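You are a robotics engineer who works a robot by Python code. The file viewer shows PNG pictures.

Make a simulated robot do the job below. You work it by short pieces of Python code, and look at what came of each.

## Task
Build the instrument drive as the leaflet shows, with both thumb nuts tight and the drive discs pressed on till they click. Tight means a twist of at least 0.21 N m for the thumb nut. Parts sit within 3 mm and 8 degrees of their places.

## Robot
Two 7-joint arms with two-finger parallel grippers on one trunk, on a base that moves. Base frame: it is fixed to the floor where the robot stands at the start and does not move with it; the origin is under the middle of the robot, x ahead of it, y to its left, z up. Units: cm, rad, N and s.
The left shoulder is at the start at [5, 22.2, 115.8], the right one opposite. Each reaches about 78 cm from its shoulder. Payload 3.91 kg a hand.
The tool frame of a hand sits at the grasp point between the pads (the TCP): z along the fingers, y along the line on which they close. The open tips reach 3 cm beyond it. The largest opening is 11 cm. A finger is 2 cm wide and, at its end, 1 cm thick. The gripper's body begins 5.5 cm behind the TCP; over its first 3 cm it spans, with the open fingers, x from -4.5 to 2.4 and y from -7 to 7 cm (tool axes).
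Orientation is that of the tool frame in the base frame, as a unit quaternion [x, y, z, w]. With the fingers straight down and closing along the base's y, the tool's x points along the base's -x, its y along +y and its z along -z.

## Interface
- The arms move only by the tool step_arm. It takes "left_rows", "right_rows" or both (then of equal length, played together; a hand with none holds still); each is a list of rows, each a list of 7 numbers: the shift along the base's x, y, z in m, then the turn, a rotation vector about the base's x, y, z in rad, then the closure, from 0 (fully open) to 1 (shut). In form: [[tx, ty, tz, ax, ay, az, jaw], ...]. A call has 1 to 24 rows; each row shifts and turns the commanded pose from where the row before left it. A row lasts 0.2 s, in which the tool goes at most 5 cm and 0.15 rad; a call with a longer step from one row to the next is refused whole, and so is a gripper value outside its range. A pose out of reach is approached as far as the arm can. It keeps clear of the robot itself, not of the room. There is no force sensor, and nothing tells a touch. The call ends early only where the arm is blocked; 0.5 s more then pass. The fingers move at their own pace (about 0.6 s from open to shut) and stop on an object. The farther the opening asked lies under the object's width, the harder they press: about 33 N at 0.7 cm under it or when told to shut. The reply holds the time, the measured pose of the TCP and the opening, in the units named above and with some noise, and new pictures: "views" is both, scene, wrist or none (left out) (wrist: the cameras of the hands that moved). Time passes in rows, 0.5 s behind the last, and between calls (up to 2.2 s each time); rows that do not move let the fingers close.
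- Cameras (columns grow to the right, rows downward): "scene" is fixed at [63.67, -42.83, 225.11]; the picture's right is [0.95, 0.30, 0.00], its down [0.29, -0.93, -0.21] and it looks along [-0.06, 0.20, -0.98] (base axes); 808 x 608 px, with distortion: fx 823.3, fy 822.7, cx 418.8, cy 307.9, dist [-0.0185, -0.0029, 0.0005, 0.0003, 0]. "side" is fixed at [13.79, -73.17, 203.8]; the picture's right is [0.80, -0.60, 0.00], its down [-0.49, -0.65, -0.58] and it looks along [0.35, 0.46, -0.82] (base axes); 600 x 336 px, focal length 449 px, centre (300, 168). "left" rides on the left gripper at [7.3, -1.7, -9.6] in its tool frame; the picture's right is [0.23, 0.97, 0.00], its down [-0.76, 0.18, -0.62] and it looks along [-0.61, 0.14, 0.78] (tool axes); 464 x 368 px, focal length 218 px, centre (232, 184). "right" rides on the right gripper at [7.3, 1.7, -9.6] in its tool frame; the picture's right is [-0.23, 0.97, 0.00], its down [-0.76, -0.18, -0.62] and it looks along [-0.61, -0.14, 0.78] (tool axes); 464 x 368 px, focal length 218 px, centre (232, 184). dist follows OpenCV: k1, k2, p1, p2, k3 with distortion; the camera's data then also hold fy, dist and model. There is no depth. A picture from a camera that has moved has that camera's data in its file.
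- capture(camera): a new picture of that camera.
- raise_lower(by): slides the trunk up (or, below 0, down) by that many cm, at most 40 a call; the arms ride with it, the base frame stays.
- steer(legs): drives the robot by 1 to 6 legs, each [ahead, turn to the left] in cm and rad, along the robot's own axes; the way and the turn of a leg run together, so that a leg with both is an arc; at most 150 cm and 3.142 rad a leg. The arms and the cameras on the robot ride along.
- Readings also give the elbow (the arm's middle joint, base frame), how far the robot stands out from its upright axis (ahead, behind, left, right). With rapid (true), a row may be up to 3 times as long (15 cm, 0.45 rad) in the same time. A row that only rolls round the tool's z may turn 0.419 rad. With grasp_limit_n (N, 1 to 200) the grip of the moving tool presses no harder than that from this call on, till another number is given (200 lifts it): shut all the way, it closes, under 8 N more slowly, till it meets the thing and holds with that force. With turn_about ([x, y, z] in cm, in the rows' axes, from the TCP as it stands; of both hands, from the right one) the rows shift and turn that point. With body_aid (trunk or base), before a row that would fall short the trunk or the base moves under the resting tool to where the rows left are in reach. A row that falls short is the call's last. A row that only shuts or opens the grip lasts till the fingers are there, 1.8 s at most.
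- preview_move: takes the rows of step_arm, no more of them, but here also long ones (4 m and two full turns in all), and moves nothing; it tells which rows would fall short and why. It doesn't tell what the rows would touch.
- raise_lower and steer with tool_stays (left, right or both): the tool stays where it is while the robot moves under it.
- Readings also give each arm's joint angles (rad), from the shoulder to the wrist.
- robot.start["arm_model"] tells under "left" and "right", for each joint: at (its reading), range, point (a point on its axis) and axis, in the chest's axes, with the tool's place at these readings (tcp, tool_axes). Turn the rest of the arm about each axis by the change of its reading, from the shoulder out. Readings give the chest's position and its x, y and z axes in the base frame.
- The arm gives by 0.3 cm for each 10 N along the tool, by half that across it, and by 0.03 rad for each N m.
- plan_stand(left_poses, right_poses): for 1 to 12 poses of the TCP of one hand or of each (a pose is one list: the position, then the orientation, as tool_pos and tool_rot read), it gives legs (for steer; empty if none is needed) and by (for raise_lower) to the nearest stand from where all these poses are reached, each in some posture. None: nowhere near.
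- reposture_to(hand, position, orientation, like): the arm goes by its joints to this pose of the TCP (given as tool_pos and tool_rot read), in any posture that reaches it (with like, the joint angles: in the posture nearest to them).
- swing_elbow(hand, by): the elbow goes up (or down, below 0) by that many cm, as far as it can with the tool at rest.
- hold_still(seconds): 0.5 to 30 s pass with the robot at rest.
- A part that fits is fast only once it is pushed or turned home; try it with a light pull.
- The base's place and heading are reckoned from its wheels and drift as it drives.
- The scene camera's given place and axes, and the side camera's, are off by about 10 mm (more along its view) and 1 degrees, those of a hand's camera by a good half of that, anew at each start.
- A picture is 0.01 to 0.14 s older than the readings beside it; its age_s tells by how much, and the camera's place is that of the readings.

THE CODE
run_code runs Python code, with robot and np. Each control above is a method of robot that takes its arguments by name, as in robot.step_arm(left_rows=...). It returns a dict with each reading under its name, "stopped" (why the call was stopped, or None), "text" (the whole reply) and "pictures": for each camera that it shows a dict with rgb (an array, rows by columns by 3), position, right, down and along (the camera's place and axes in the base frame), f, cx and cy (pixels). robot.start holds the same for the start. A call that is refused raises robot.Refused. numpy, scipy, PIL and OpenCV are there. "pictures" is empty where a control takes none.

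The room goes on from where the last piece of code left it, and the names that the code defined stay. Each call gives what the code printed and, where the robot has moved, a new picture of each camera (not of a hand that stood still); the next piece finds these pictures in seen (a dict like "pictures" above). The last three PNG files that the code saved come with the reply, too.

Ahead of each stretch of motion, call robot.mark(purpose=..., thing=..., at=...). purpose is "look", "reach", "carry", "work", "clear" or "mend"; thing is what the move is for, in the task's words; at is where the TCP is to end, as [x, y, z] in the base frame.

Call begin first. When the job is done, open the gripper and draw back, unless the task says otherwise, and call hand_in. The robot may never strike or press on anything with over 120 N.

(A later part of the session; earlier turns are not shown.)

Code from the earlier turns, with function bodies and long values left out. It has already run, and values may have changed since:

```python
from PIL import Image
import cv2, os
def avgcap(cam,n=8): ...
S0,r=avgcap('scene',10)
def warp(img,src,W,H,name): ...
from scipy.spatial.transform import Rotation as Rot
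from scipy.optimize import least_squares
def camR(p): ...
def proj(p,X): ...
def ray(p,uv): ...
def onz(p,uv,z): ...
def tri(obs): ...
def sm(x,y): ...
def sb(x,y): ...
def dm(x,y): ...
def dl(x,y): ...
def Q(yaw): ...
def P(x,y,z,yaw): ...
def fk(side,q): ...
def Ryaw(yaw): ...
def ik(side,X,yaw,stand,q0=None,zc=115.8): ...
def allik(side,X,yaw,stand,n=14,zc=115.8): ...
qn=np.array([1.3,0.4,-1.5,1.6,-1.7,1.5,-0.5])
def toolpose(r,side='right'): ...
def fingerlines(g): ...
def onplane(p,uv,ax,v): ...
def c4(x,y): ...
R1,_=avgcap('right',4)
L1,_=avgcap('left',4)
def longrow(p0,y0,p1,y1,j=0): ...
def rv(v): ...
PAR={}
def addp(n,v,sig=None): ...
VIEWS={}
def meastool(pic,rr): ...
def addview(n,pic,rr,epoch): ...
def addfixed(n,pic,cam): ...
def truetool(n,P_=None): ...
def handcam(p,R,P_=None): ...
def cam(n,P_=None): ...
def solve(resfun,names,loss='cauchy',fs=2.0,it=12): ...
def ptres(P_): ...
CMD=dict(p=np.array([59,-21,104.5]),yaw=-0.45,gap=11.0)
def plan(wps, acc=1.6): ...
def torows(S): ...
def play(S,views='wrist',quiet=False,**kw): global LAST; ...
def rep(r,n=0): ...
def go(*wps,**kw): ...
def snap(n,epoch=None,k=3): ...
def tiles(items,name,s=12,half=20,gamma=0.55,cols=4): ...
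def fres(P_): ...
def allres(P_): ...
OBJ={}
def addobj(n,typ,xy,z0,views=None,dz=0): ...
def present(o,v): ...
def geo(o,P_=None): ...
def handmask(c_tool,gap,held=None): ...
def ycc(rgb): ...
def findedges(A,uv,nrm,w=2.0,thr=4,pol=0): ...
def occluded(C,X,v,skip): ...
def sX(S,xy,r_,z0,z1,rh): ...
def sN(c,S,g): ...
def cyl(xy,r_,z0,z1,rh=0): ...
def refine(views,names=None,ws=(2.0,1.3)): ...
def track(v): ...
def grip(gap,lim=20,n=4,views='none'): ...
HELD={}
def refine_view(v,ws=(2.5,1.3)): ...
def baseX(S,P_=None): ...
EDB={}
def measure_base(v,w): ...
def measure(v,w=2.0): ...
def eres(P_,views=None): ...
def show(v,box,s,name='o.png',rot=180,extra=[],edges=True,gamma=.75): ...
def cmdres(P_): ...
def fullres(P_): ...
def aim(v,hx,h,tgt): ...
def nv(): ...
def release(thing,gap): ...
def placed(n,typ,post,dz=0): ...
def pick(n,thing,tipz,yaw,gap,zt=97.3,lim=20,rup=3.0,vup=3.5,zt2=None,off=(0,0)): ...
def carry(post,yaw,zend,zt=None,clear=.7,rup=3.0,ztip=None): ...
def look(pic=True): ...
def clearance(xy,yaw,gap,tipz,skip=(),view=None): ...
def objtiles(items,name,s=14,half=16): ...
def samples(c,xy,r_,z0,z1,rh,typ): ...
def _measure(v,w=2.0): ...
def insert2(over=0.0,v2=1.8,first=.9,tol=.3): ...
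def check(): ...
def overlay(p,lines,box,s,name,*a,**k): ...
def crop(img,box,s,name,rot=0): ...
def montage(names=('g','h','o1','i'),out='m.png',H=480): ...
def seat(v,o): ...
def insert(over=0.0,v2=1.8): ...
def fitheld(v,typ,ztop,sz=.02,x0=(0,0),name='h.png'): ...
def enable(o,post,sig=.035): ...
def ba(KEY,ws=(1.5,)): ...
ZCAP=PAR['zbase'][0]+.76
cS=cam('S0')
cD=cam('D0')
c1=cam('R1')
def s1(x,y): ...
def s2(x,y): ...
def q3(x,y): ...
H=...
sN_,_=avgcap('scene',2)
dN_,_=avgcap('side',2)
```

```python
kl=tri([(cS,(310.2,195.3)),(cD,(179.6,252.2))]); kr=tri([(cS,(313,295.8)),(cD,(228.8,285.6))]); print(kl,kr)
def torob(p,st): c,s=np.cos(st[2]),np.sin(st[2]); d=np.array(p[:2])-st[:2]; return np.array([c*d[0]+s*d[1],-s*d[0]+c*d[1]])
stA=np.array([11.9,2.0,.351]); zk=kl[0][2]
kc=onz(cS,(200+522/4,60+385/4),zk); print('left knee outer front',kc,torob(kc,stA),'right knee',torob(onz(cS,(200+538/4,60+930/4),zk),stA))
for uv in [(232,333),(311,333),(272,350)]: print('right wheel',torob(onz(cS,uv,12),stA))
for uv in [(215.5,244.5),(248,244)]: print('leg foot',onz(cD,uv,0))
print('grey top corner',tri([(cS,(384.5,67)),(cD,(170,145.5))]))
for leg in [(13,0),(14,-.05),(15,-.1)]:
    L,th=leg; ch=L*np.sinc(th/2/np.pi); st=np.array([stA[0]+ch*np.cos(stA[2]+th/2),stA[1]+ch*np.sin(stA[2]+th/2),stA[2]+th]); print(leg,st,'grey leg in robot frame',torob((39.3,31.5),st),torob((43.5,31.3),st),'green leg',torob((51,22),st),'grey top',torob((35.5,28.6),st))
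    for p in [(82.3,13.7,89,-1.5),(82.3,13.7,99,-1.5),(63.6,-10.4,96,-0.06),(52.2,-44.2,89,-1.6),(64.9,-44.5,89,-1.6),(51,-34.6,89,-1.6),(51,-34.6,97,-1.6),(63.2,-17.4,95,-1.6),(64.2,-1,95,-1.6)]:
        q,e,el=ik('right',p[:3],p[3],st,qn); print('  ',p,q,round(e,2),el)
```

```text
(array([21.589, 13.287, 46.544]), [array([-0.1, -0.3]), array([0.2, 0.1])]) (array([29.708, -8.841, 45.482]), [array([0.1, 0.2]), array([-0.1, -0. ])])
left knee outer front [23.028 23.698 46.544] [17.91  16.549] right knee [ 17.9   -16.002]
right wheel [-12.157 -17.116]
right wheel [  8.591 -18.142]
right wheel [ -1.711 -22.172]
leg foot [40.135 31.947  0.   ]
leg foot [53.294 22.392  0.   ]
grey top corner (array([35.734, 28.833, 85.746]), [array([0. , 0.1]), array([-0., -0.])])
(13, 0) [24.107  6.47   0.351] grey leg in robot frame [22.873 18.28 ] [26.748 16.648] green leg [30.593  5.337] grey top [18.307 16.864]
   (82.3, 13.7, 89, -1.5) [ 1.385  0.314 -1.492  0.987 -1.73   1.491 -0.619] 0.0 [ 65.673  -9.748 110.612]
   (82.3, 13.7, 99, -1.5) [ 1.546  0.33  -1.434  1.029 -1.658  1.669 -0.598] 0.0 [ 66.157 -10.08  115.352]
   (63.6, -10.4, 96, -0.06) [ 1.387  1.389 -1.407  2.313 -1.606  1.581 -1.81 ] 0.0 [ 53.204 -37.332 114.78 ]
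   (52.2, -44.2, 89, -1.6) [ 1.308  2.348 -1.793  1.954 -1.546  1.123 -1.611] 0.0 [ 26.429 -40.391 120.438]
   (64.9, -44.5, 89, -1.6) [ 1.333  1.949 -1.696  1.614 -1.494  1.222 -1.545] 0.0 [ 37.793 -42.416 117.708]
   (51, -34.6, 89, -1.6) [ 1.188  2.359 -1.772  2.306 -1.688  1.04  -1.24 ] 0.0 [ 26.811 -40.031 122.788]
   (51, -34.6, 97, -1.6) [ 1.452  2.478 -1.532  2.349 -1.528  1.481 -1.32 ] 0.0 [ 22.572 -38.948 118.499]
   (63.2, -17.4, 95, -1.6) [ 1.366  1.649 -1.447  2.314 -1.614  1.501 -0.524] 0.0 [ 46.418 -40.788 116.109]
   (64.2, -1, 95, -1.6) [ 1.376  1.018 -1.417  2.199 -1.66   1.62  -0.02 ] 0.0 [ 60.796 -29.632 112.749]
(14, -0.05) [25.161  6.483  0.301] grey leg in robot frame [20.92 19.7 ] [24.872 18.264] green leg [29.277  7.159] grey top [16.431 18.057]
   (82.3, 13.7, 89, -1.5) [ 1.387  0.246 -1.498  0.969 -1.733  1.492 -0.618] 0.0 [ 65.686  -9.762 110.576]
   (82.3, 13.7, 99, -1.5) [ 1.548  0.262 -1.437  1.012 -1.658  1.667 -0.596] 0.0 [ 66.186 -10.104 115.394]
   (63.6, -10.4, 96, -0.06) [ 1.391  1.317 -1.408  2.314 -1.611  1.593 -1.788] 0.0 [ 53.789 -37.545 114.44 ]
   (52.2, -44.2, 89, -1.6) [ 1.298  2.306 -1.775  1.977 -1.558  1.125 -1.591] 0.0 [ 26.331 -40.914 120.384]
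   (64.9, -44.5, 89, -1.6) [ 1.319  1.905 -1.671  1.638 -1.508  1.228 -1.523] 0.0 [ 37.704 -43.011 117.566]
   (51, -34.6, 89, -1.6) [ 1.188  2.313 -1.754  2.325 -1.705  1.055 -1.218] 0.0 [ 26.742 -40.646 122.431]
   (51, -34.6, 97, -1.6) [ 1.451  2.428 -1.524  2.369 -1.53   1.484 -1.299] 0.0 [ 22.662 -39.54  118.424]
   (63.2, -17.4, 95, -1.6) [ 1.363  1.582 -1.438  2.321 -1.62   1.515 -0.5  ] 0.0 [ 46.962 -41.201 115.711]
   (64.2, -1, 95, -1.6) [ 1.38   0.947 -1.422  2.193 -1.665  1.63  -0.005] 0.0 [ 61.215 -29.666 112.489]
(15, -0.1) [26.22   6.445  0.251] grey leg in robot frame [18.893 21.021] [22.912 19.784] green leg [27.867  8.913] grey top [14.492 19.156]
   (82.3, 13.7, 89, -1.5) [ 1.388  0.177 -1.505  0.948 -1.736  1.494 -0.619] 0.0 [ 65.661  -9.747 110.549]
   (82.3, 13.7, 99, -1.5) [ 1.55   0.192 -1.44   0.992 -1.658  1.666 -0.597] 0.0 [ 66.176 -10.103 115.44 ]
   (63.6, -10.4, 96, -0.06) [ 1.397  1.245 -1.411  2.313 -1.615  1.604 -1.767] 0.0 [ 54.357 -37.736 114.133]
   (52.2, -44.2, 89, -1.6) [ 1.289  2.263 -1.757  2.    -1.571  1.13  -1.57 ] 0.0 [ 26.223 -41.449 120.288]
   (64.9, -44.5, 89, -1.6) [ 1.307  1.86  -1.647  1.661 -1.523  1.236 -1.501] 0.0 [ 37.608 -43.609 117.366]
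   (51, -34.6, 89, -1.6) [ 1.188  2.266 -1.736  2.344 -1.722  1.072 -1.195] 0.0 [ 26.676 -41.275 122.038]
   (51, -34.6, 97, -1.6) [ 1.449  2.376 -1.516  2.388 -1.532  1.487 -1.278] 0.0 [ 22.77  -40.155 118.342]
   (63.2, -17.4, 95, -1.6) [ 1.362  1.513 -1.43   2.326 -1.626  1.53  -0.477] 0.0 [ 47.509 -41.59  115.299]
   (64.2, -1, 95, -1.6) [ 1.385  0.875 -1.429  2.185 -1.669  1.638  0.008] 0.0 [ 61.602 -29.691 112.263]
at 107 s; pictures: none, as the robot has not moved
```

```python
for leg in [(11.5,.08),(11,.13),(10.3,.18)]:
    L,th=leg; ch=L*np.sinc(th/2/np.pi); st=np.array([stA[0]+ch*np.cos(stA[2]+th/2),stA[1]+ch*np.sin(stA[2]+th/2),stA[2]+th]); c,s=np.cos(st[2]),np.sin(st[2])
    print(leg,st,'grey leg',torob((39.3,31.5),st),'left finger',st[:2]+np.array([c*40.4+s*7.5,s*40.4-c*7.5]))
    for p in [(82.3,13.7,89,-1.5),(52.2,-44.2,89,-1.6),(52.2,-44.2,97,-1.6),(58.2,-47.8,89,-1.6),(51,-34.6,89,-1.6),(51,-34.6,97,-1.6),(63.2,-17.4,95,-1.6)]:
        q,e,el=ik('right',p[:3],p[3],st,qn); print('  ',p,q,round(e,2),el)
```

```text
(11.5, 0.08) [22.529  6.382  0.431] grey leg [25.731 15.815] left finger [62.368 16.446]
   (82.3, 13.7, 89, -1.5) [ 1.38   0.425 -1.482  1.019 -1.724  1.488 -0.619] 0.0 [ 65.677  -9.744 110.68 ]
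   (52.2, -44.2, 89, -1.6) [ 1.324  2.417 -1.82   1.916 -1.528  1.121 -1.646] 0.0 [ 26.579 -39.515 120.45 ]
   (52.2, -44.2, 97, -1.6) [ 1.471  2.503 -1.561  1.952 -1.515  1.495 -1.663] 0.0 [ 23.927 -38.742 118.067]
   (58.2, -47.8, 89, -1.6) [ 1.39   2.217 -1.793  1.64  -1.481  1.199 -1.717] 0.0 [ 32.071 -41.133 118.307]
   (51, -34.6, 89, -1.6) [ 1.188  2.433 -1.804  2.274 -1.659  1.016 -1.279] 0.0 [ 26.935 -39.004 123.323]
   (51, -34.6, 97, -1.6) [ 1.616  2.516 -1.57   2.299 -1.578  1.641 -1.327] 0.75 [ 23.492 -38.612 114.748]
   (63.2, -17.4, 95, -1.6) [ 1.37   1.759 -1.464  2.304 -1.604  1.478 -0.562] 0.0 [ 45.556 -40.079 116.722]
(11, 0.13) [21.955  6.442  0.481] grey leg [26.971 14.19 ] left finger [61.241 18.485]
   (82.3, 13.7, 89, -1.5) [ 1.374  0.509 -1.475  1.068 -1.721  1.487 -0.603] 0.0 [ 66.045  -9.998 110.705]
   (52.2, -44.2, 89, -1.6) [ 1.335  2.471 -1.84   1.891 -1.517  1.12  -1.678] 0.0 [ 26.739 -38.689 120.44 ]
   (52.2, -44.2, 97, -1.6) [-0.045  2.516 -1.626  1.927  0.137  0.596 -2.789] 0.0 [ 46.291 -27.42  138.731]
   (58.2, -47.8, 89, -1.6) [ 1.408  2.271 -1.812  1.615 -1.475  1.202 -1.747] 0.0 [ 32.24  -40.347 118.195]
   (51, -34.6, 89, -1.6) [ 1.186  2.49  -1.83   2.256 -1.64   0.996 -1.316] 0.0 [ 27.067 -38.04  123.77 ]
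   (51, -34.6, 97, -1.6) [ 1.623  2.516 -1.57   2.252 -1.579  1.689 -1.324] 1.97 [ 25.172 -38.444 114.595]
   (63.2, -17.4, 95, -1.6) [ 1.374  1.841 -1.479  2.309 -1.598  1.463 -0.589] 0.0 [ 44.979 -39.561 117.154]
(10.3, 0.18) [21.202  6.391  0.531] grey leg [28.321 12.487] left finger [59.837 20.382]
   (82.3, 13.7, 89, -1.5) [ 1.368  0.584 -1.469  1.099 -1.717  1.485 -0.598] 0.0 [ 66.169 -10.075 110.766]
   (52.2, -44.2, 89, -1.6) [ 1.334  2.516 -1.856  1.865 -1.499  1.112 -1.706] 0.0 [ 26.993 -38.005 120.634]
   (52.2, -44.2, 97, -1.6) [ 0.133  2.516 -1.699  1.901 -0.101  0.607 -2.602] 0.0 [ 43.553 -28.341 138.518]
   (58.2, -47.8, 89, -1.6) [ 1.425  2.318 -1.826  1.586 -1.471  1.209 -1.773] 0.0 [ 32.378 -39.661 118.019]
   (51, -34.6, 89, -1.6) [ 1.081  2.516 -1.84   2.235 -1.581  0.89  -1.344] 0.0 [ 28.677 -37.025 126.141]
   (51, -34.6, 97, -1.6) [ 1.624  2.516 -1.57   2.205 -1.58   1.726 -1.321] 3.06 [ 26.66  -38.278 114.566]
   (63.2, -17.4, 95, -1.6) [ 1.377  1.915 -1.493  2.306 -1.592  1.45  -0.616] 0.0 [ 44.407 -39.022 117.519]
at 107 s; pictures: none, as the robot has not moved
```

```python
a=CMD['p']; print(robot.preview_move(right_rows=[longrow(a,0,(*a[:2],98.5),0),longrow((*a[:2],98.5),-1.62,(65,6,101.5),-1.56)])['text'])
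release('red capstan',3.7); placed('P_red','cap','shNL',.76)
robot.mark(purpose='reach',thing='cover plate',at=[82.3,13.7,89.0])
go(dict(z=98.5,r=2.5,v=3.2),dict(p=(65,6,101.5),yaw=-1.56,gap=3.2))
vA=nv(); snap(vA); refine_view(vA)
for o in('P_red','P_green','P_blue','P_yel','P_sp1','P_sp2'): seat(vA,o)
pA=toolpose(LAST)[0]; stA_=LAST['robot x, y, heading']
r=robot.steer(legs=[[11.3,0.04]]); print(r['text']); LAST=r
```

```text
every row is in reach
t 109.1 n 7 cmd [ 65.    6.  101.5] -1.56 err [ 0.21  0.02 -0.14] [-0.001 -0.004  0.003] gap 3.24 q [1.501, 0.508, -1.314, 1.407, -1.672, 1.78, -0.353]
R42 cam in tool [ 7.382  1.786 -9.633]
R42 edges 80 med 0.17 true-cmd [ 0.191  0.003 -0.141] [-0.002 -0.004  0.003]
seat P_red in R42 off [ 0.043 -0.007  0.032] n 39
seat P_green in R42 off [-0.017  0.006  0.107] n 25
seat P_blue in R42 off [-0.005 -0.     0.009] n 16
seat P_yel in R42 off [ 0.032 -0.001  0.051] n 26
seat P_sp1 in R42 off [-0.017  0.004  0.059] n 42
seat P_sp2 in R42 off [ 0.013 -0.002 -0.021] n 16
time_s: 110.6
left_tool_pos: [60.61, 20.27, 120.03]
left_tool_rot: [-0.194, 0.981, -0.001, 0.0]
left_finger_gap: 10.98
left_joint angles: [2.033, 0.136, -1.405, 1.339, -1.159, 1.88, -1.834]
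left_elbow: [42.48, 40.5, 129.46]
right_tool_pos: [75.5, 12.27, 101.36]
right_tool_rot: [0.689, 0.725, 0.0, 0.003]
right_finger_gap: 3.24
right_joint angles: [1.501, 0.51, -1.314, 1.41, -1.672, 1.78, -0.351]
right_elbow: [65.48, -14.07, 114.56]
trunk travel left (down, up): [-40.2, 8.1]
robot x, y, heading: [22.36, 6.29, 0.39]
stands out: [57.8, 29.3, 30.6, 42.0]
chest position: [22.56, 6.27, 116.02]
chest axes: [[0.9251, 0.3798, -0.0004], [-0.3798, 0.9251, 0.0], [0.0004, 0.0001, 1.0]]
at 111 s; pictures: scene, right, left, side
```

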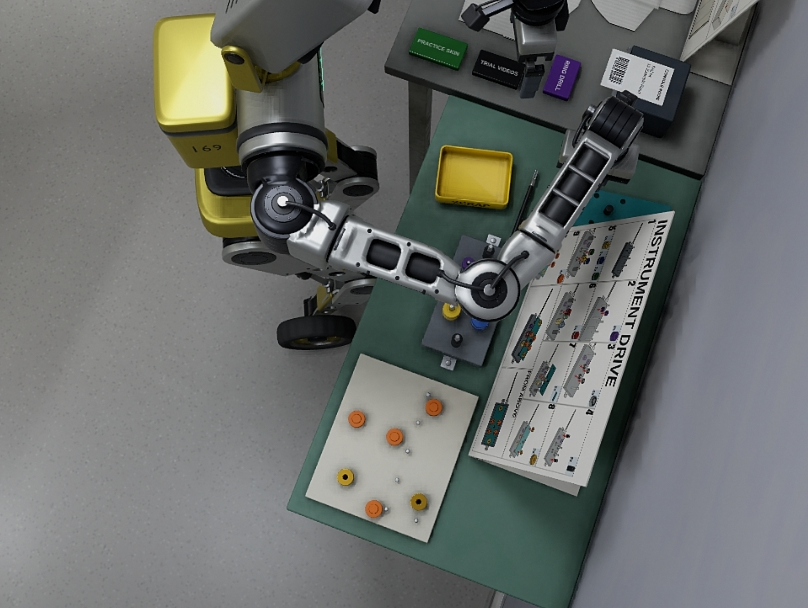

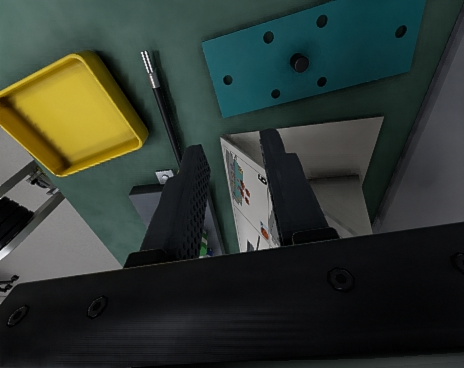

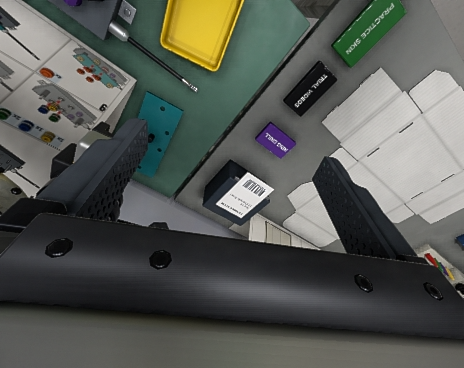

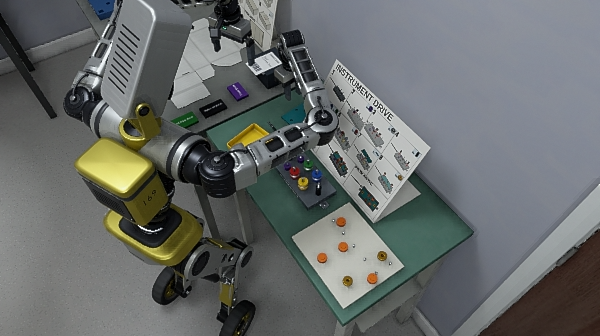

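```python
EPOCH=2; addp('ep2',np.zeros(3),[.5,.5,.01])
CMD.update(p=np.array([75.36,12.26,101.47]),yaw=-1.523)
vB=nv(); snap(vB); print(vB)
HOL=np.array([[0,9.39],[0,-6.99],[-2.6,2.4],[2.6,2.4],[-2.6,-2.4],[2.6,-2.4]]); HN=['studL','studR','shNL','shFL','shNR','shFR']
addp('cov',[82.28,13.67,0.062-np.pi/2,85.72],[1,1,.1,.3]); addp('covd',[.47,3.78,10.9,8.5,.7,1.8,0,0],[.1,.3,.3,.3,.1,.5,.1,.1])
def covpts(S,T,P_=None):
    # S rows: kind(0 hole,1 rim,2 knob top,3 knob foot), a, b ; T=(origin,R)
    rh,hw,l1,l2,rk,hk,kx,ky=(PAR if P_ is None else P_)['covd']; k=S[:,0]; X=np.zeros((len(S),3))
    h=k==0; X[h,:2]=HOL[S[h,2].astype(int)]+rh*np.c_[np.cos(S[h,1]),np.sin(S[h,1])]
    h=k==1; X[h,0]=S[h,1]*hw; X[h,1]=(l1-l2)/2+S[h,2]*(l1+l2)/2
    h=k>=2; X[h,:2]=[kx,ky]+rk*np.c_[np.cos(S[h,1]),np.sin(S[h,1])]; X[k==2,2]=hk
    return T[0]+X@T[1].T
def covT(P_=None):
    x,y,a,z=(PAR if P_ is None else P_)['cov']; return np.array([x,y,z]),rv([0,0,a])
def covsamples(c,T,knob=True):
    S=[];D=[]
    for i in range(6):
        for a in np.arange(24)*np.pi/12: S.append((0,a,i)); D.append((0,1e-3,0))
    for sx in(1,-1):
        for t_ in np.linspace(-.95,.95,40): S.append((1,sx,t_)); D.append((0,0,1e-3))
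        for t_ in np.linspace(-.9,.9,16): S.append((1,t_,sx)); D.append((0,1e-3,0))
    if knob:
        d=T[1].T@(np.array(c['position'])-T[0]); ph=np.arctan2(d[1],d[0])
        for a in np.linspace(-1.3,1.3,14): S+=[(2,ph+np.pi+a,0),(3,ph+a,0)]; D+=[(0,1e-3,0)]*2
    return np.array(S,float),np.array(D)
def covmeasure(c,T,mk,w,knob=True,rim=True):
    A=ycc(c['rgb']); H_,W=A.shape[:2]; S,D=covsamples(c,T,knob); X=covpts(S,T); uv=proj(c,X); t_=proj(c,covpts(S+D,T))-uv
    n=np.c_[-t_[:,1],t_[:,0]]; n/=np.linalg.norm(n,axis=1)[:,None]
    out=proj(c,X+.01*(np.c_[np.cos(S[:,1]),np.sin(S[:,1]),0*S[:,1]]@T[1].T))-uv; n*=np.where(S[:,0]==1,1,np.sign((n*out).sum(1)))[:,None]
    ok=(uv[:,0]>4)&(uv[:,0]<W-4)&(uv[:,1]>4)&(uv[:,1]<H_-4)&((X-c['position'])@c['along']>2); ok[ok]&=mk[uv[ok,1].astype(int),uv[ok,0].astype(int)]==0
    if not rim: ok&=S[:,0]!=1
    S,uv,n=S[ok],uv[ok],n[ok]; m,gd,st=findedges(A,uv,n,w,thr=2.0); return S[gd],m[gd],n[gd]
def covlines(T):
    th=np.linspace(0,6.283,30); L=[covpts(np.c_[0*th,th,i+0*th],T) for i in range(6)]+[covpts(np.c_[k+0*th,th,0*th],T) for k in(2,3)]
    return L+[covpts(np.array([[1,1,1],[1,1,-1],[1,-1,-1],[1,-1,1],[1,1,1.]]),T)]
mS=np.zeros((608,808),np.uint8); cv2.fillPoly(mS,[np.int32([[540,228],[680,206],[680,300],[540,300]])],1)
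ctool=lambda: handcam(np.zeros(3),np.eye(3))
m1=handmask(ctool(),11); m1[:,:324]=1
CV={'S0':mS,'R1':m1,vB:handmask(ctool(),3.24)}
for w in (4,2.5,1.3):
    CE={v:covmeasure(cam(v),covT(),mk,w if v==vB else 1.3) for v,mk in CV.items()}; measure(vB,w)
    def f(P_): return np.r_[np.concatenate([((proj(cam(v,P_),covpts(S,covT(P_),P_))-m)*n).sum(1)/.5*np.where(S[:,0]==1,.4,1) for v,(S,m,n) in CE.items()]),eres(P_,[vB])]
    sd=solve(f,['cov','covd','ep2','v_'+vB],fs=1.0,it=8)
for n in sd: print(n,PAR[n],sd[n])
print(track(vB))
show(vB,(110,0,450,260),5,'o.png',extra=covlines(covT()))
```

```text
R43 cam in tool [ 7.06   1.944 -9.723]
R43
cov [82.33  13.724 -1.5   85.694] [0.013 0.017 0.001 0.028]
covd [ 0.466  3.771 10.964  8.576  0.667  1.822 -0.009  0.007] [0.004 0.014 0.035 0.029 0.011 0.052 0.012 0.014]
ep2 [ 0.078 -0.023  0.004] [0.074 0.066 0.002]
v_R43 [ 0.001 -0.    -0.003  0.    -0.     0.   ] [0.05  0.05  0.026 0.001 0.001 0.001]
(array([ 0.24 , -0.078, -0.069]), array([-0.003, -0.005,  0.007]))
at 111 s; pictures: o.png
```

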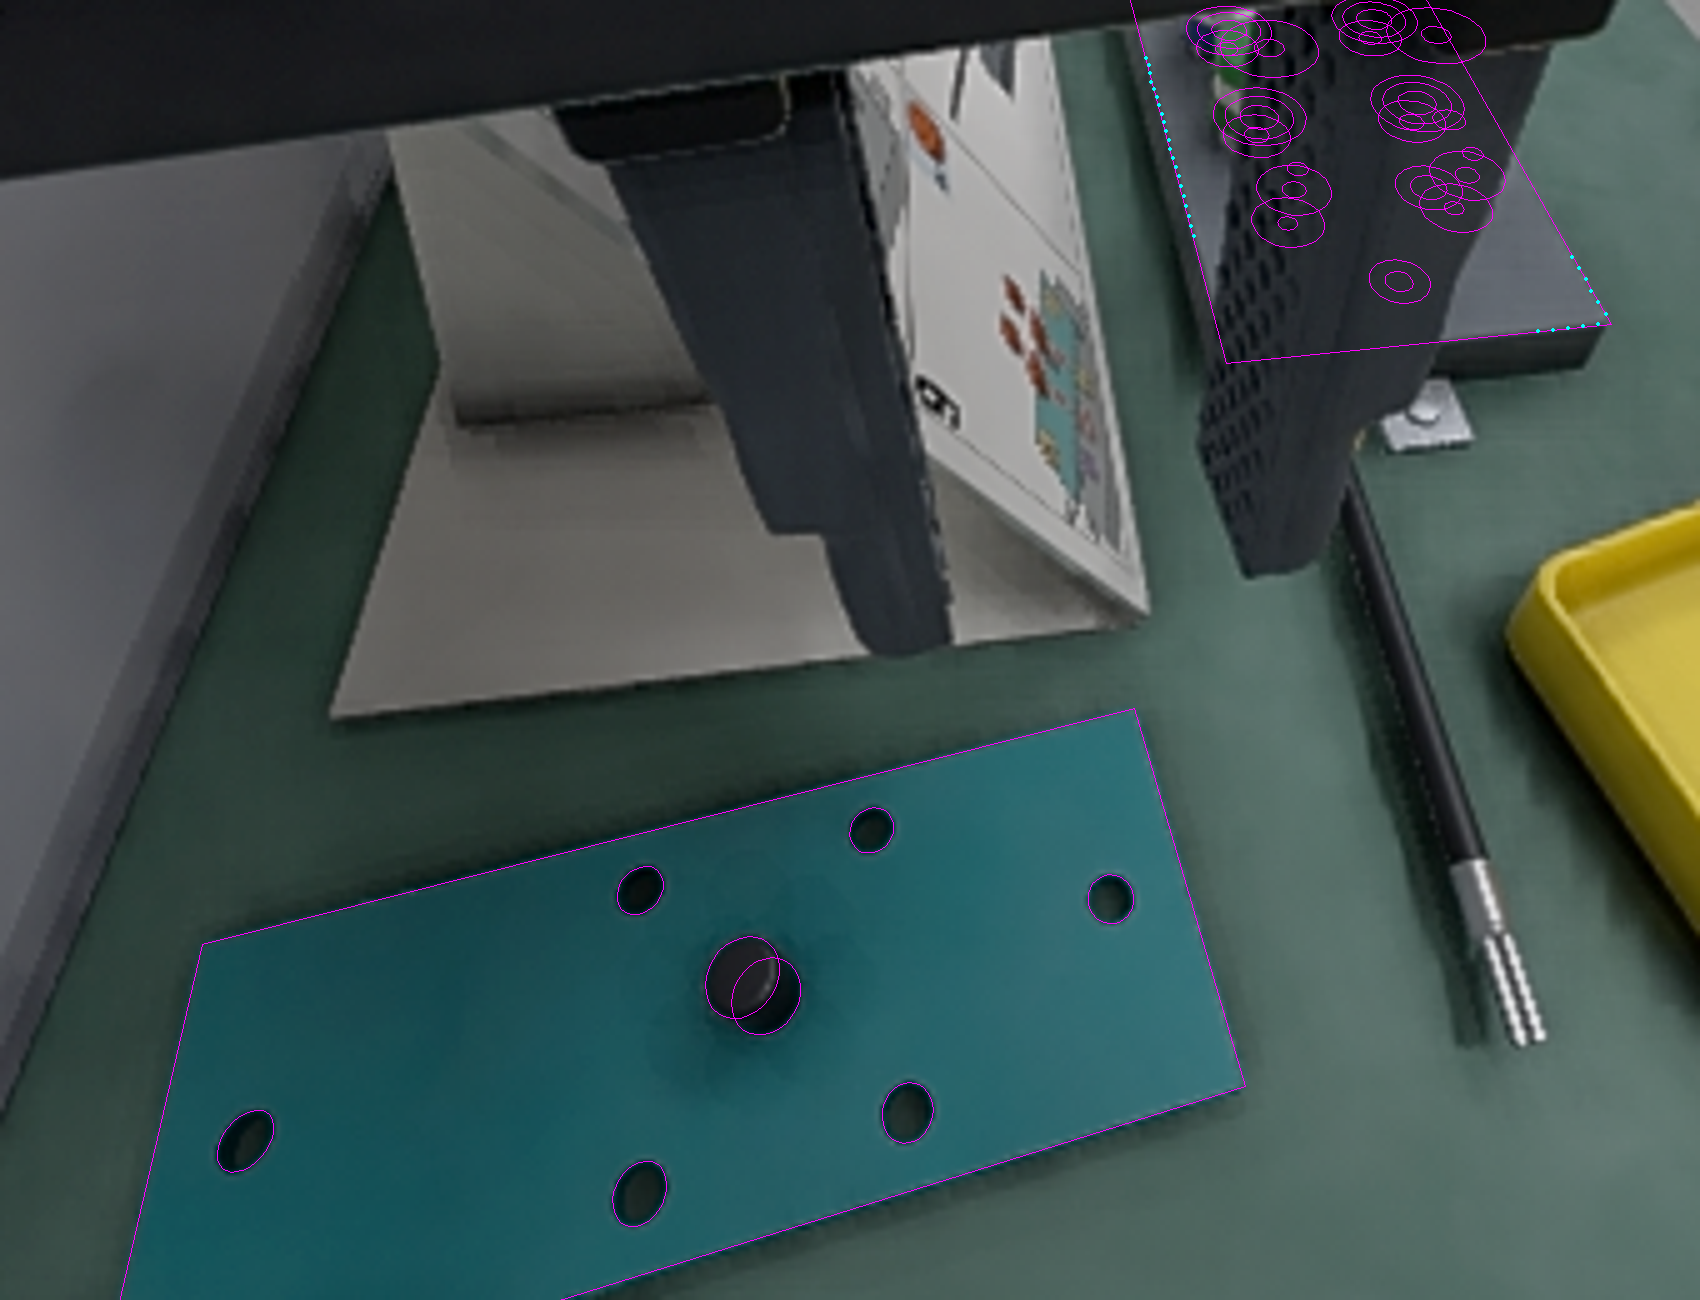

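```python
xy=PAR['cov'][:2]-np.array([.17,-.05]); a=CMD['p']
print(robot.preview_move(right_rows=[longrow(a,CMD['yaw'],(*xy,95),-1.505),[0,0,-.06,0,0,0,0]])['text'])
robot.mark(purpose='reach',thing='cover plate',at=[*map(float,xy),89.0])
S=plan([dict(p=(*xy,95.5),yaw=-1.505,gap=2.8,r=3,v=3.5),dict(z=89.03,v=2.2)])
S=np.r_[S,S[-1:],[np.r_[S[-1,:4],0]]]
play(S,grasp_limit_n=30)
vC=nv(); snap(vC)
print(LAST['right_elbow'])
def fitcover(v,T0=None,name='o.png'):
    # cover pose in the tool frame, all six degrees
    c=ctool(); c['rgb']=VIEWS[v]['pic']['rgb']; mk=handmask(ctool(),VIEWS[v]['gap'],(.7,1.3,3.3))
    if T0 is None:
        p,R=truetool(v); o,Rc=covT(); T0=(R.T@(o-p),R.T@Rc)
    TT=lambda y:(T0[0]+y[:3],rv(y[3:6])@T0[1]); y=np.zeros(6)
    for w in(4,2.5,1.3):
        S,m,n=covmeasure(c,TT(y),mk,w,knob=False)
        def f(y):
            e=((proj(c,covpts(S,TT(y)))-m)*n).sum(1)+y[6]*(S[:,0]==0); e=e/.5*np.where(S[:,0]==1,.4,1); return np.r_[np.sign(e)*np.sqrt(np.log1p(e*e)),y[:3]/.3,y[3:6]/.03,y[6]/.5]
        s=least_squares(f,np.r_[y[:6],1e-3]); y=s.x
    T=TT(y); print('cover in tool',T[0],Rot.from_matrix(T[1]@Ryaw(0)).as_rotvec(),'sd',np.sqrt(np.diag(np.linalg.inv(s.jac.T@s.jac)))[:6],'n',len(S),'holes',sorted(set(S[S[:,0]==0,2])))
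    if name: overlay(c,covlines(T),(40,40,440,260),4,name,180,.7,pts=m)
    return T
TC=fitcover(vC)
```

```text
every row is in reach
t 112.9 n 9 cmd [82.16  13.774 89.03 ] -1.505 err [ 0.42   0.076 -0.13 ] [-0.001 -0.007  0.002] gap 1.32 q [1.349, 0.328, -1.408, 0.925, -1.798, 1.513, -0.661]
R44 cam in tool [ 7.198  1.581 -9.711]
[64.49, -9.01, 110.05]
cover in tool [-0.028  0.023  3.276] [ 0.006 -0.001 -0.   ] sd [0.005 0.005 0.009 0.001 0.004 0.001] n 187 holes [np.float64(0.0), np.float64(1.0), np.float64(2.0), np.float64(4.0)]
at 113 s; pictures: scene, right, side, o.png
```

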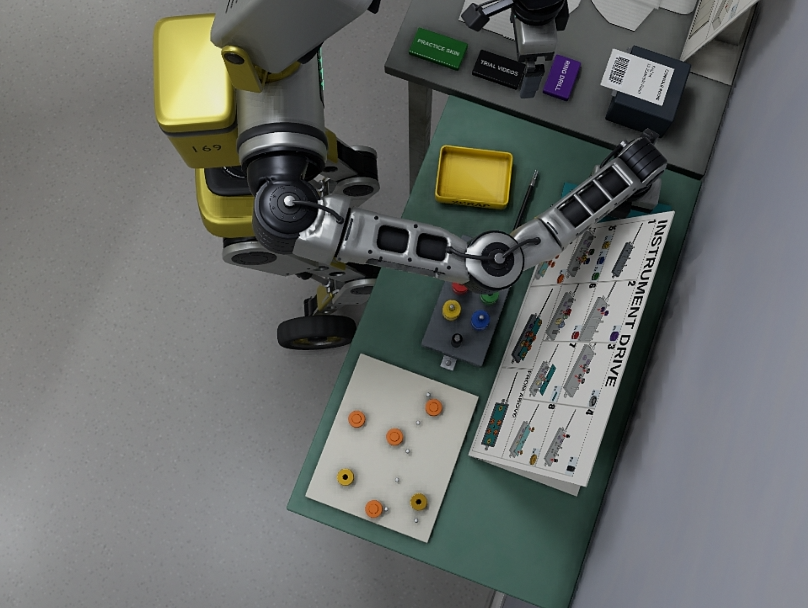

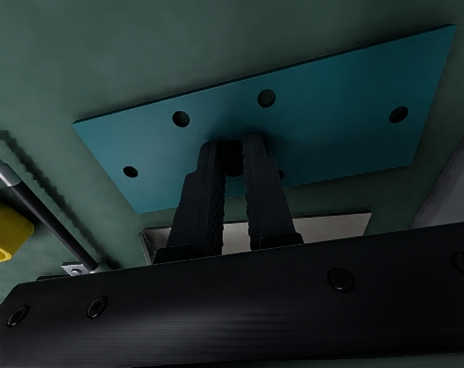

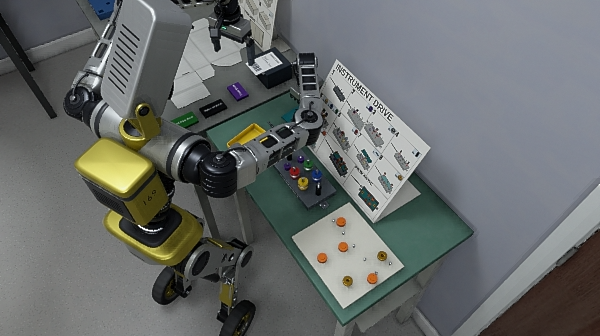

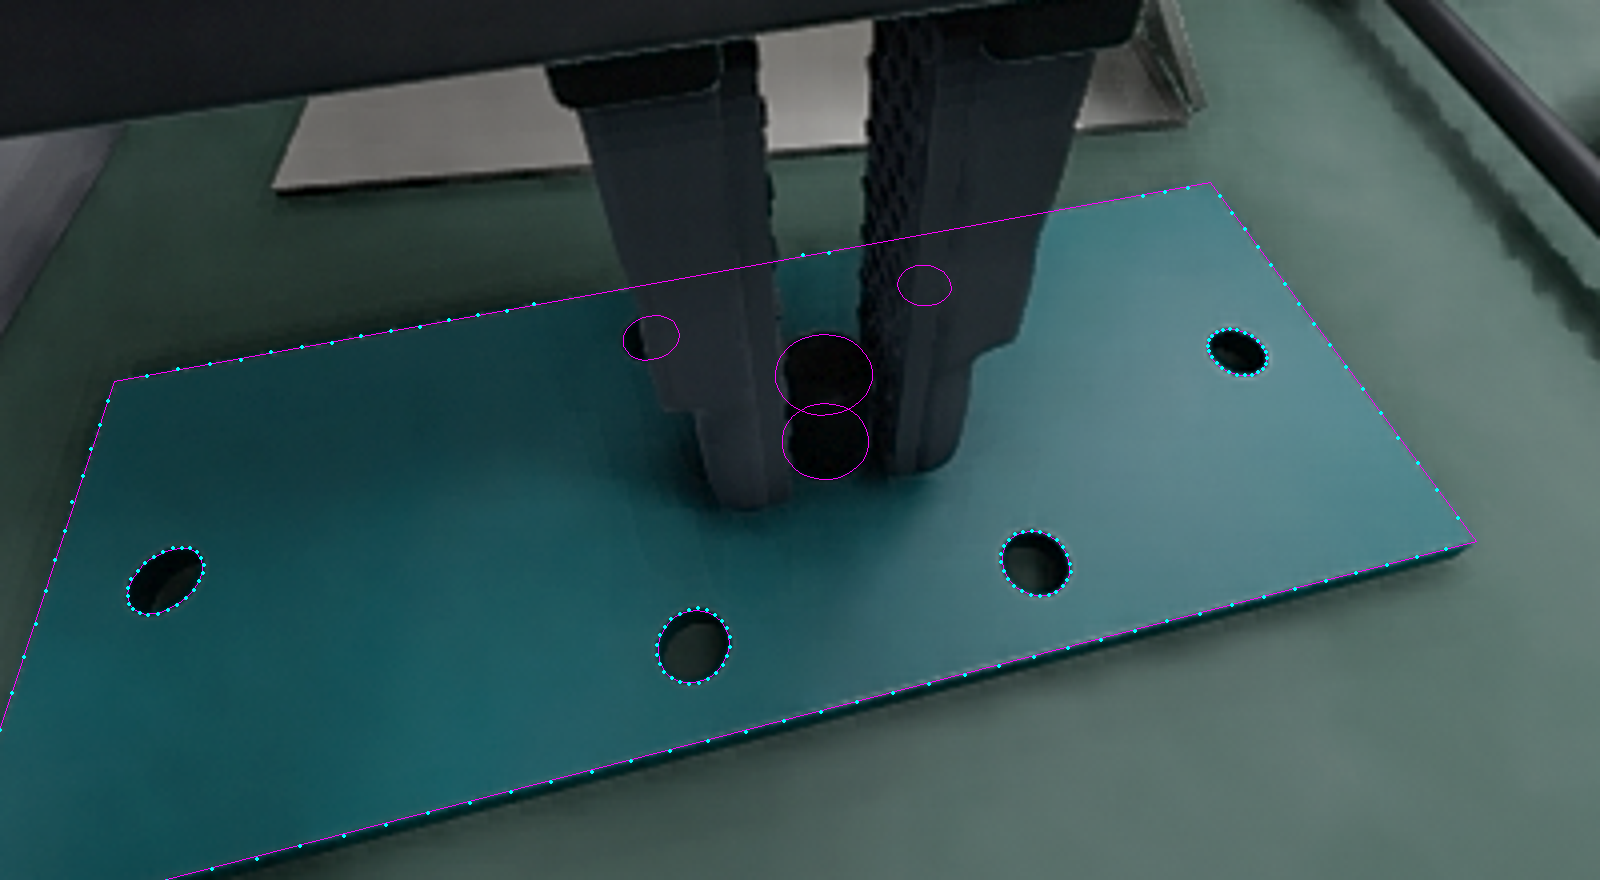

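```python
bl,tl,br=PAR['p_leaf_bl'],PAR['p_leaf_tl'],PAR['p_leaf_br']
e1=(br-bl); e2=(tl-bl); LP=np.array([bl+e1*a+e2*b for a in np.linspace(0,1,60) for b in np.linspace(0,1,50)]+[bl+np.array([20.5,-1.1,0])*s+(tl-bl-np.array([20.5,-1.1,0]))*t_*(s==1) for s in np.linspace(0,1,30) for t_ in np.linspace(0,1,30)])
from scipy.spatial import cKDTree
LT=cKDTree(LP)
lf=np.array([60.61,20.27,0])+6.3*np.array([np.sin(.39),-np.cos(.39),0])
def boxpts(x0,x1,y0,y1,z0,z1,n=8): return np.array([[x,y,z] for x in np.linspace(x0,x1,n) for y in np.linspace(y0,y1,2*n) for z in np.linspace(z0,z1,3)])
BODY=np.r_[boxpts(-2.4,2.4,-7,7,-11,-5.5),boxpts(-4.5,-2,-2.5,2.5,-12,-5.5,3),boxpts(5,9,0,3.5,-11,-6.5,3)]
COVP=boxpts(-3.8,3.8,-8.6,11,3.25,3.6)
def clear(S,cov=True):
    m=[99,99,99]
    for k in np.concatenate([np.linspace(S[i],S[i+1],4) for i in range(len(S)-1)]):
        R=Ryaw(k[3]); m[0]=min(m[0],LT.query(k[:3]+BODY@R.T)[0].min())
        if cov: m[1]=min(m[1],LT.query(k[:3]+COVP@R.T)[0].min())
        m[2]=min(m[2],np.hypot(np.linalg.norm(k[:2]-lf[:2]),max(117-(k[2]+19+3),0)))
    return np.round(m,1)
CC=np.mean([PAR['xy_'+n] for n in HN[2:]],0); dd=PAR['xy_studL']-PAR['xy_studR']; CA=-np.arctan2(dd[0],dd[1]); print(CC,CA,lf)
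tgt=CC-np.array([.12,-.03])
S=plan([dict(d=(0,.3,3.5),r=2,v=2.5),dict(p=(76.5,13.6,98.6),yaw=-1.3,r=4,v=3.5),dict(p=(71.3,6,99),yaw=-.6,r=5,v=3.5),dict(p=(*tgt,98.6),yaw=CA-.005,r=1.1,v=3.8),dict(z=97.5,v=1.5)])
print(len(S),clear(S)); print(S[:,:4])
print(robot.preview_move(right_rows=torows(S))['text'])
```

```text
[ 63.636 -10.392] -0.05632764491838313 [63.005 14.443  0.   ]
18 [ 2.4  1.1 11.6]
[[ 82.16   13.774  89.03   -1.505]
 [ 82.16   13.885  90.323  -1.505]
 [ 81.63   14.006  92.817  -1.486]
 [ 79.567  13.857  95.311  -1.411]
 [ 77.336  13.466  97.556  -1.316]
 [ 75.886  12.62   98.587  -1.211]
 [ 75.068  11.507  98.71   -1.107]
 [ 74.294  10.376  98.77   -1.003]
 [ 73.52    9.244  98.829  -0.899]
 [ 72.745   8.112  98.889  -0.795]
 [ 71.919   6.841  98.94   -0.69 ]
 [ 70.833   4.877  98.948  -0.582]
 [ 69.433   2.073  98.903  -0.471]
 [ 67.877  -1.194  98.824  -0.363]
 [ 66.322  -4.463  98.744  -0.256]
 [ 64.784  -7.696  98.665  -0.149]
 [ 63.696  -9.984  98.468  -0.074]
 [ 63.516 -10.362  97.5    -0.061]]
every row is in reach
at 113 s; pictures: scene, side
```

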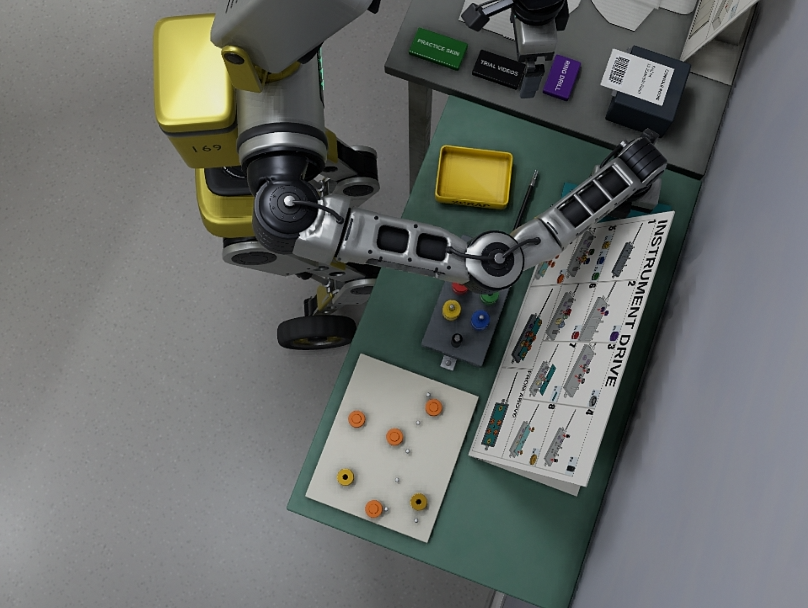

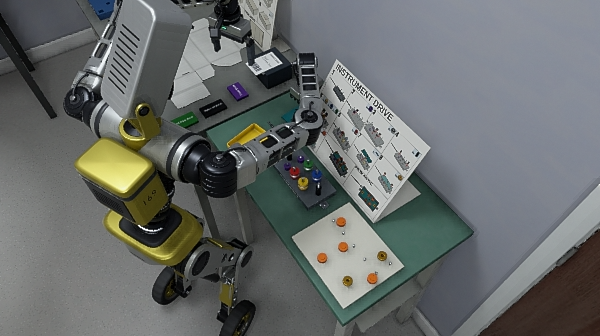

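```python
S=plan([dict(d=(0,.8,3.5),r=2,v=2.5),dict(p=(74.3,14.2,99.3),yaw=-1.25,r=3.5,v=3.8),dict(p=(70.3,6,99.4),yaw=-.65,r=5,v=3.8),dict(p=(*tgt,98.8),yaw=CA-.005,r=1.2,v=4.0),dict(z=97.5,v=1.5)])
cl=np.array([clear(S[i:i+2]) for i in range(len(S)-1)]); print(cl.T)
pv=robot.preview_move(right_rows=torows(S))['text']; print(pv)
assert cl[:,1].min()>=1.8 and cl[:,2].min()>9.5 and 'every row' in pv
for o,p_ in [('P_red','shNL'),('P_green','shFL'),('P_blue','shFR'),('P_yel','shNR')]: enable(o,p_); OBJ[o]['dz']=.8
for o,p_ in [('P_sp1','studL'),('P_sp2','studR')]: enable(o,p_)
robot.mark(purpose='carry',thing='cover plate',at=[*map(float,CC),94.5])
play(S)
def covlook(name='o.png'):
    global TC
    v=nv(); snap(v); TC=fitcover(v,TC,name=None)
    m=np.zeros((368,464),np.uint8); P4=np.r_[covlines(TC)[-1],covlines(TC)[-1]+[0,0,.35]]; cv2.fillConvexPoly(m,cv2.convexHull(np.int32(proj(ctool(),P4))),1)
    VIEWS[v]['mask2']=cv2.dilate(m,np.ones((5,5),np.uint8)); VIEWS[v]['load']=True
    refine_view(v,ws=(3,2,1.3)); p,R=truetool(v); T=(p+R@TC[0],R@TC[1])
    hs=T[0]+np.c_[HOL,0*HOL[:,0]-.3]@T[1].T; d=np.array([PAR['xy_'+n] for n in HN])-hs[:,:2]
    print('hole bottoms z',hs[:,2],'\nmiss',d.T); da=CA-np.arctan2(T[1][1,0],T[1][0,0]); dc=d[2:].mean(0); print('shift',dc,'turn',round(da,4))
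    show(v,(30,0,464,260),4,name,extra=covlines(T)); return v,dc,da,hs
def measure_base(v,w):
    c=cam(v); V=VIEWS[v]; A=ycc(c['rgb']); H,W=A.shape[:2]; C=np.array(c['position'])
    mk=handmask(ctool(),V['gap'],V.get('held')) if V['kind']=='right' else np.zeros((H,W),np.uint8)
    if V.get('mask2') is not None: mk=mk|V['mask2']
    t1=np.linspace(-.96,.96,60); t2=np.linspace(-.96,.96,40)
    S=np.r_[np.c_[1+0*t1,t1,0*t1,1+0*t1],np.c_[-1+0*t1,t1,0*t1,1+0*t1],np.c_[t2,1+0*t2,1+0*t2,0*t2],np.c_[t2,-1+0*t2,1+0*t2,0*t2]]
    X=baseX(S); ok=(X-C)@np.array(c['along'])>4; S=S[ok]; X=X[ok]
    if not len(S): EDB[v]=None; return
    uv=proj(c,X); t_=proj(c,baseX(S[:,:2]+1e-3*S[:,2:]))-uv; n=np.c_[-t_[:,1],t_[:,0]]; n/=np.linalg.norm(n,axis=1)[:,None]
    ok=(uv[:,0]>4)&(uv[:,0]<W-4)&(uv[:,1]>4)&(uv[:,1]<H-4); ok[ok]&=mk[uv[ok,1].astype(int),uv[ok,0].astype(int)]==0; ok&=~occluded(C,X,v,None)
    if ok.sum()<3: EDB[v]=None; return
    m,gd,st=findedges(A,uv[ok],n[ok],w,thr=2.5); EDB[v]=(S[ok][gd],m[gd],n[ok][gd])
vD,dc,da,hs=covlook()
```

```text
[[ 2.4  2.7  3.1  3.6  4.9  6.2  6.2  6.3  6.6  7.1  7.5  8.6  9.7 10.8 12.  12.2]
 [ 2.2  2.5  3.   3.1  3.7  3.2  2.6  2.3  2.2  2.1  2.2  2.5  3.4  5.3  7.3  8.3]
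 [19.7 18.7 16.  13.2 11.1 10.5 10.3 10.3 10.3 10.7 11.7 13.6 16.3 19.3 22.4 24.5]]
every row is in reach
t 116.6 n 16 cmd [ 63.516 -10.362  97.5  ] -0.061 err [ 0.194 -0.018 -0.08 ] [ 0.002 -0.     0.001] gap 0.0 q [1.312, 1.421, -1.276, 2.279, -1.576, 1.623, -1.843]
R45 cam in tool [ 7.285  1.545 -9.656]
cover in tool [-0.133 -0.036  3.218] [ 0.01   0.016 -0.009] sd [0.013 0.016 0.02  0.003 0.006 0.002] n 68 holes [np.float64(0.0), np.float64(1.0), np.float64(2.0), np.float64(3.0), np.float64(4.0)]
R45 edges 177 med 0.11 true-cmd [ 0.249 -0.13  -0.008] [ 0.001 -0.001  0.003]
hole bottoms z [93.897 94.032 93.993 93.916 94.033 93.955] 
miss [[-0.19  -0.303 -0.241 -0.248 -0.272 -0.275]
 [ 0.137  0.14   0.155  0.126  0.161  0.127]]
shift [-0.259  0.142] turn -0.0068
at 117 s; pictures: scene, right, side, o.png
```

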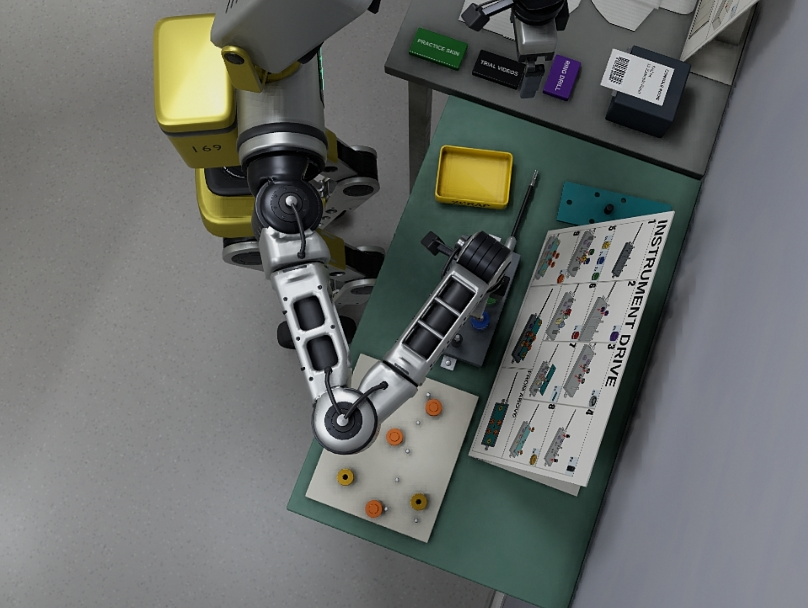

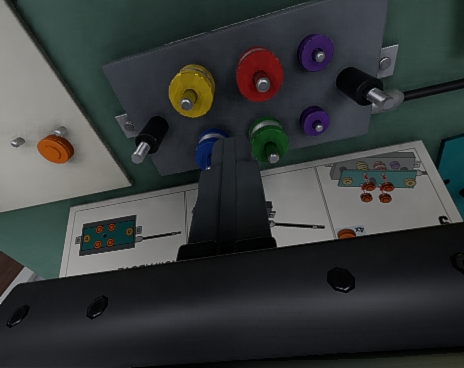

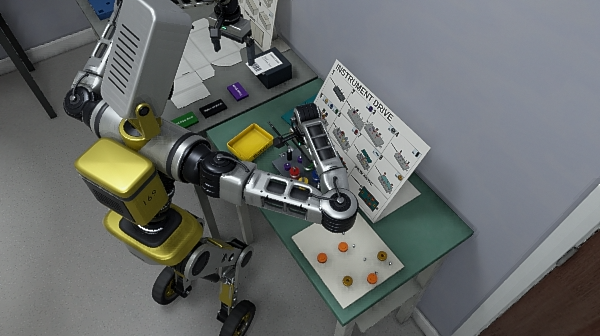

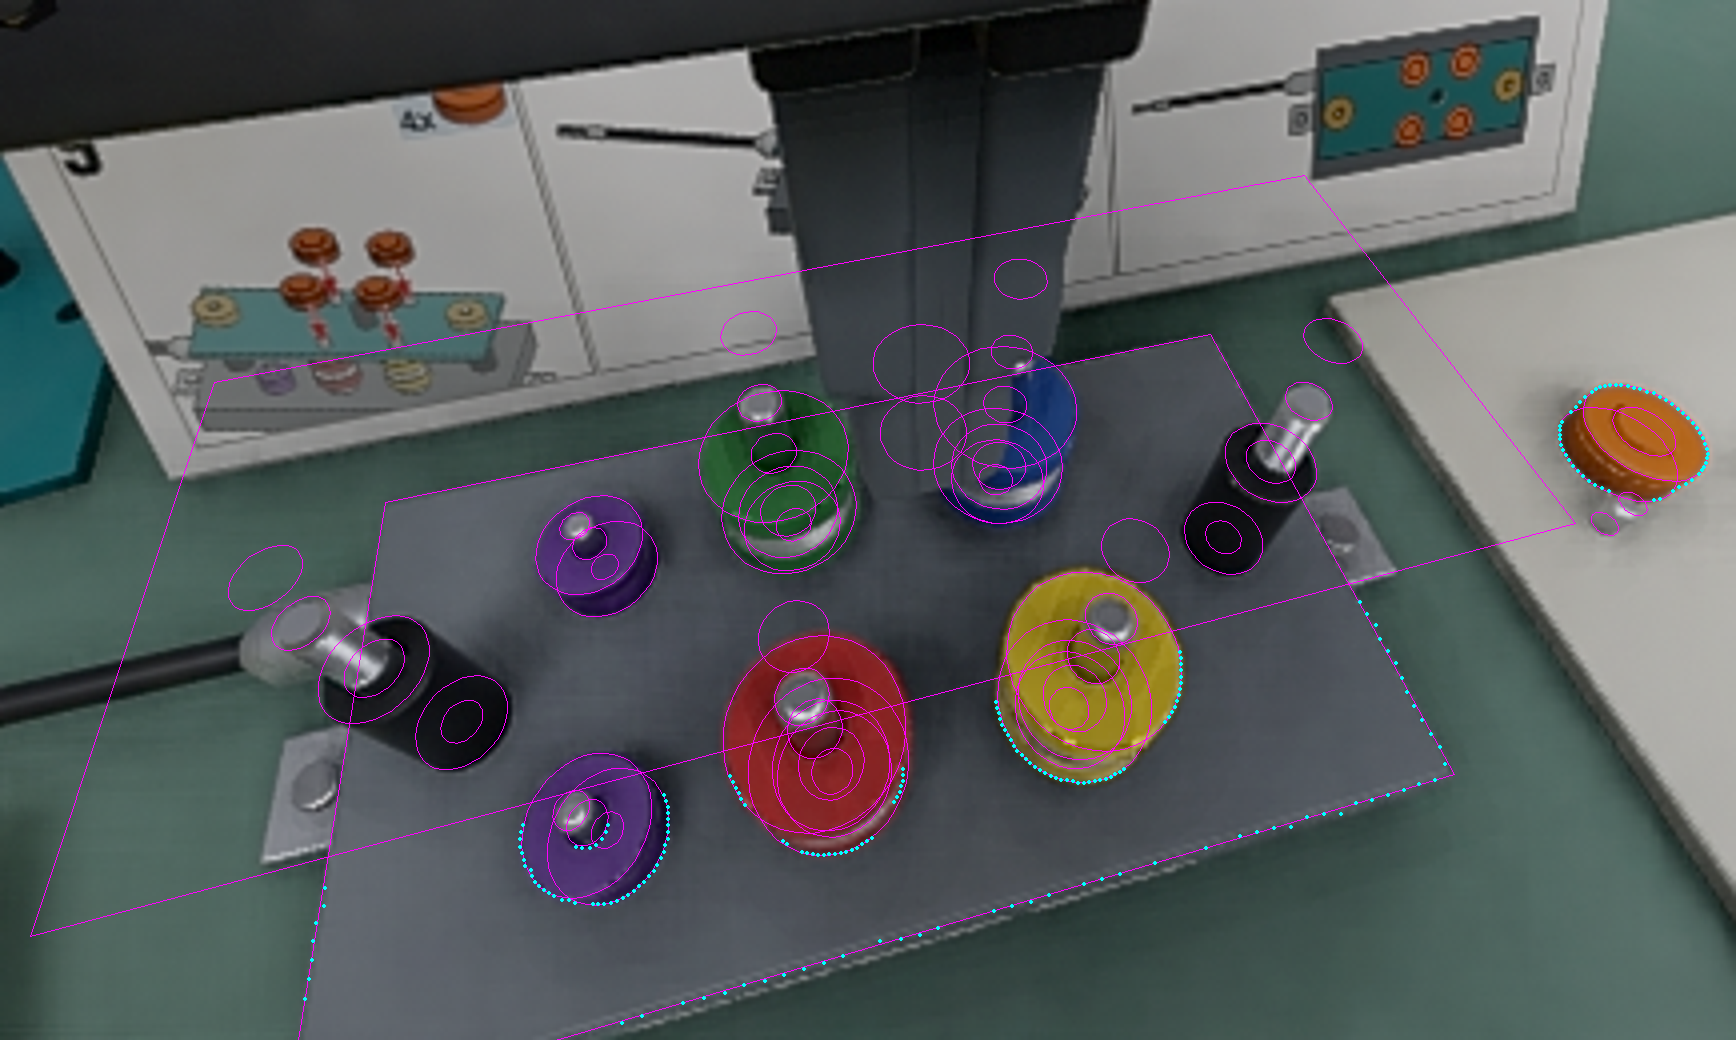

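```python
S1,_=avgcap('scene',6); D1,_=avgcap('side',4)
cS1=dict(cam('S0')); cS1['rgb']=S1['rgb']
old=PAR['cov'].copy(); y=old[:3].copy()
mS1=mS.copy()
for w in(3,2,1.3):
    T=(np.r_[y[:2],old[3]],rv([0,0,y[2]])); S_,m,n=covmeasure(cS1,T,mS1,w)
    y=least_squares(lambda y:((proj(cS1,covpts(S_,(np.r_[y[:2],old[3]],rv([0,0,y[2]]))))-m)*n).sum(1)/.5,y,loss='cauchy').x
print(old,y,y-old[:3])
a=overlay(cam('S0'),covlines(covT()),(540,165,690,245),8,'a.bmp'); b=overlay(cS1,covlines(covT()),(540,165,690,245),8,'b.bmp')
o=Image.new('RGB',(1200,1280)); o.paste(a,(0,0)); o.paste(b,(0,640)); o.save('o.png')
print(LAST['text'])
crop((255*(VIEWS[vC]['pic']['rgb']/255.)**.45).astype(np.uint8),(192,115,282,205),10,'k.png',180)
```

```text
[82.33  13.724 -1.5   85.694] [82.38  13.927 -1.502] [ 0.05   0.203 -0.002]
time_s: 116.6
left_tool_pos: [60.62, 20.29, 120.05]
left_tool_rot: [-0.194, 0.981, -0.001, 0.0]
left_finger_gap: 10.98
left_joint angles: [2.033, 0.136, -1.405, 1.337, -1.159, 1.88, -1.834]
left_elbow: [42.54, 40.72, 129.42]
right_tool_pos: [63.71, -10.38, 97.42]
right_tool_rot: [0.03, 1.0, 0.001, 0.0]
right_finger_gap: 0.0
right_joint angles: [1.312, 1.421, -1.276, 2.279, -1.576, 1.623, -1.843]
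right_elbow: [52.71, -36.83, 115.08]
right joints allow a turn about the tool's z of: [4.712, -1.047]
trunk travel left (down, up): [-40.2, 8.1]
robot x, y, heading: [22.41, 6.31, 0.39]
stands out: [44.9, 29.3, 30.6, 57.8]
chest position: [22.58, 6.28, 116.02]
chest axes: [[0.925, 0.3798, 0.0], [-0.3798, 0.925, 0.0], [0.0, 0.0, 1.0]]
at 117 s; pictures: o.png, k.png
```

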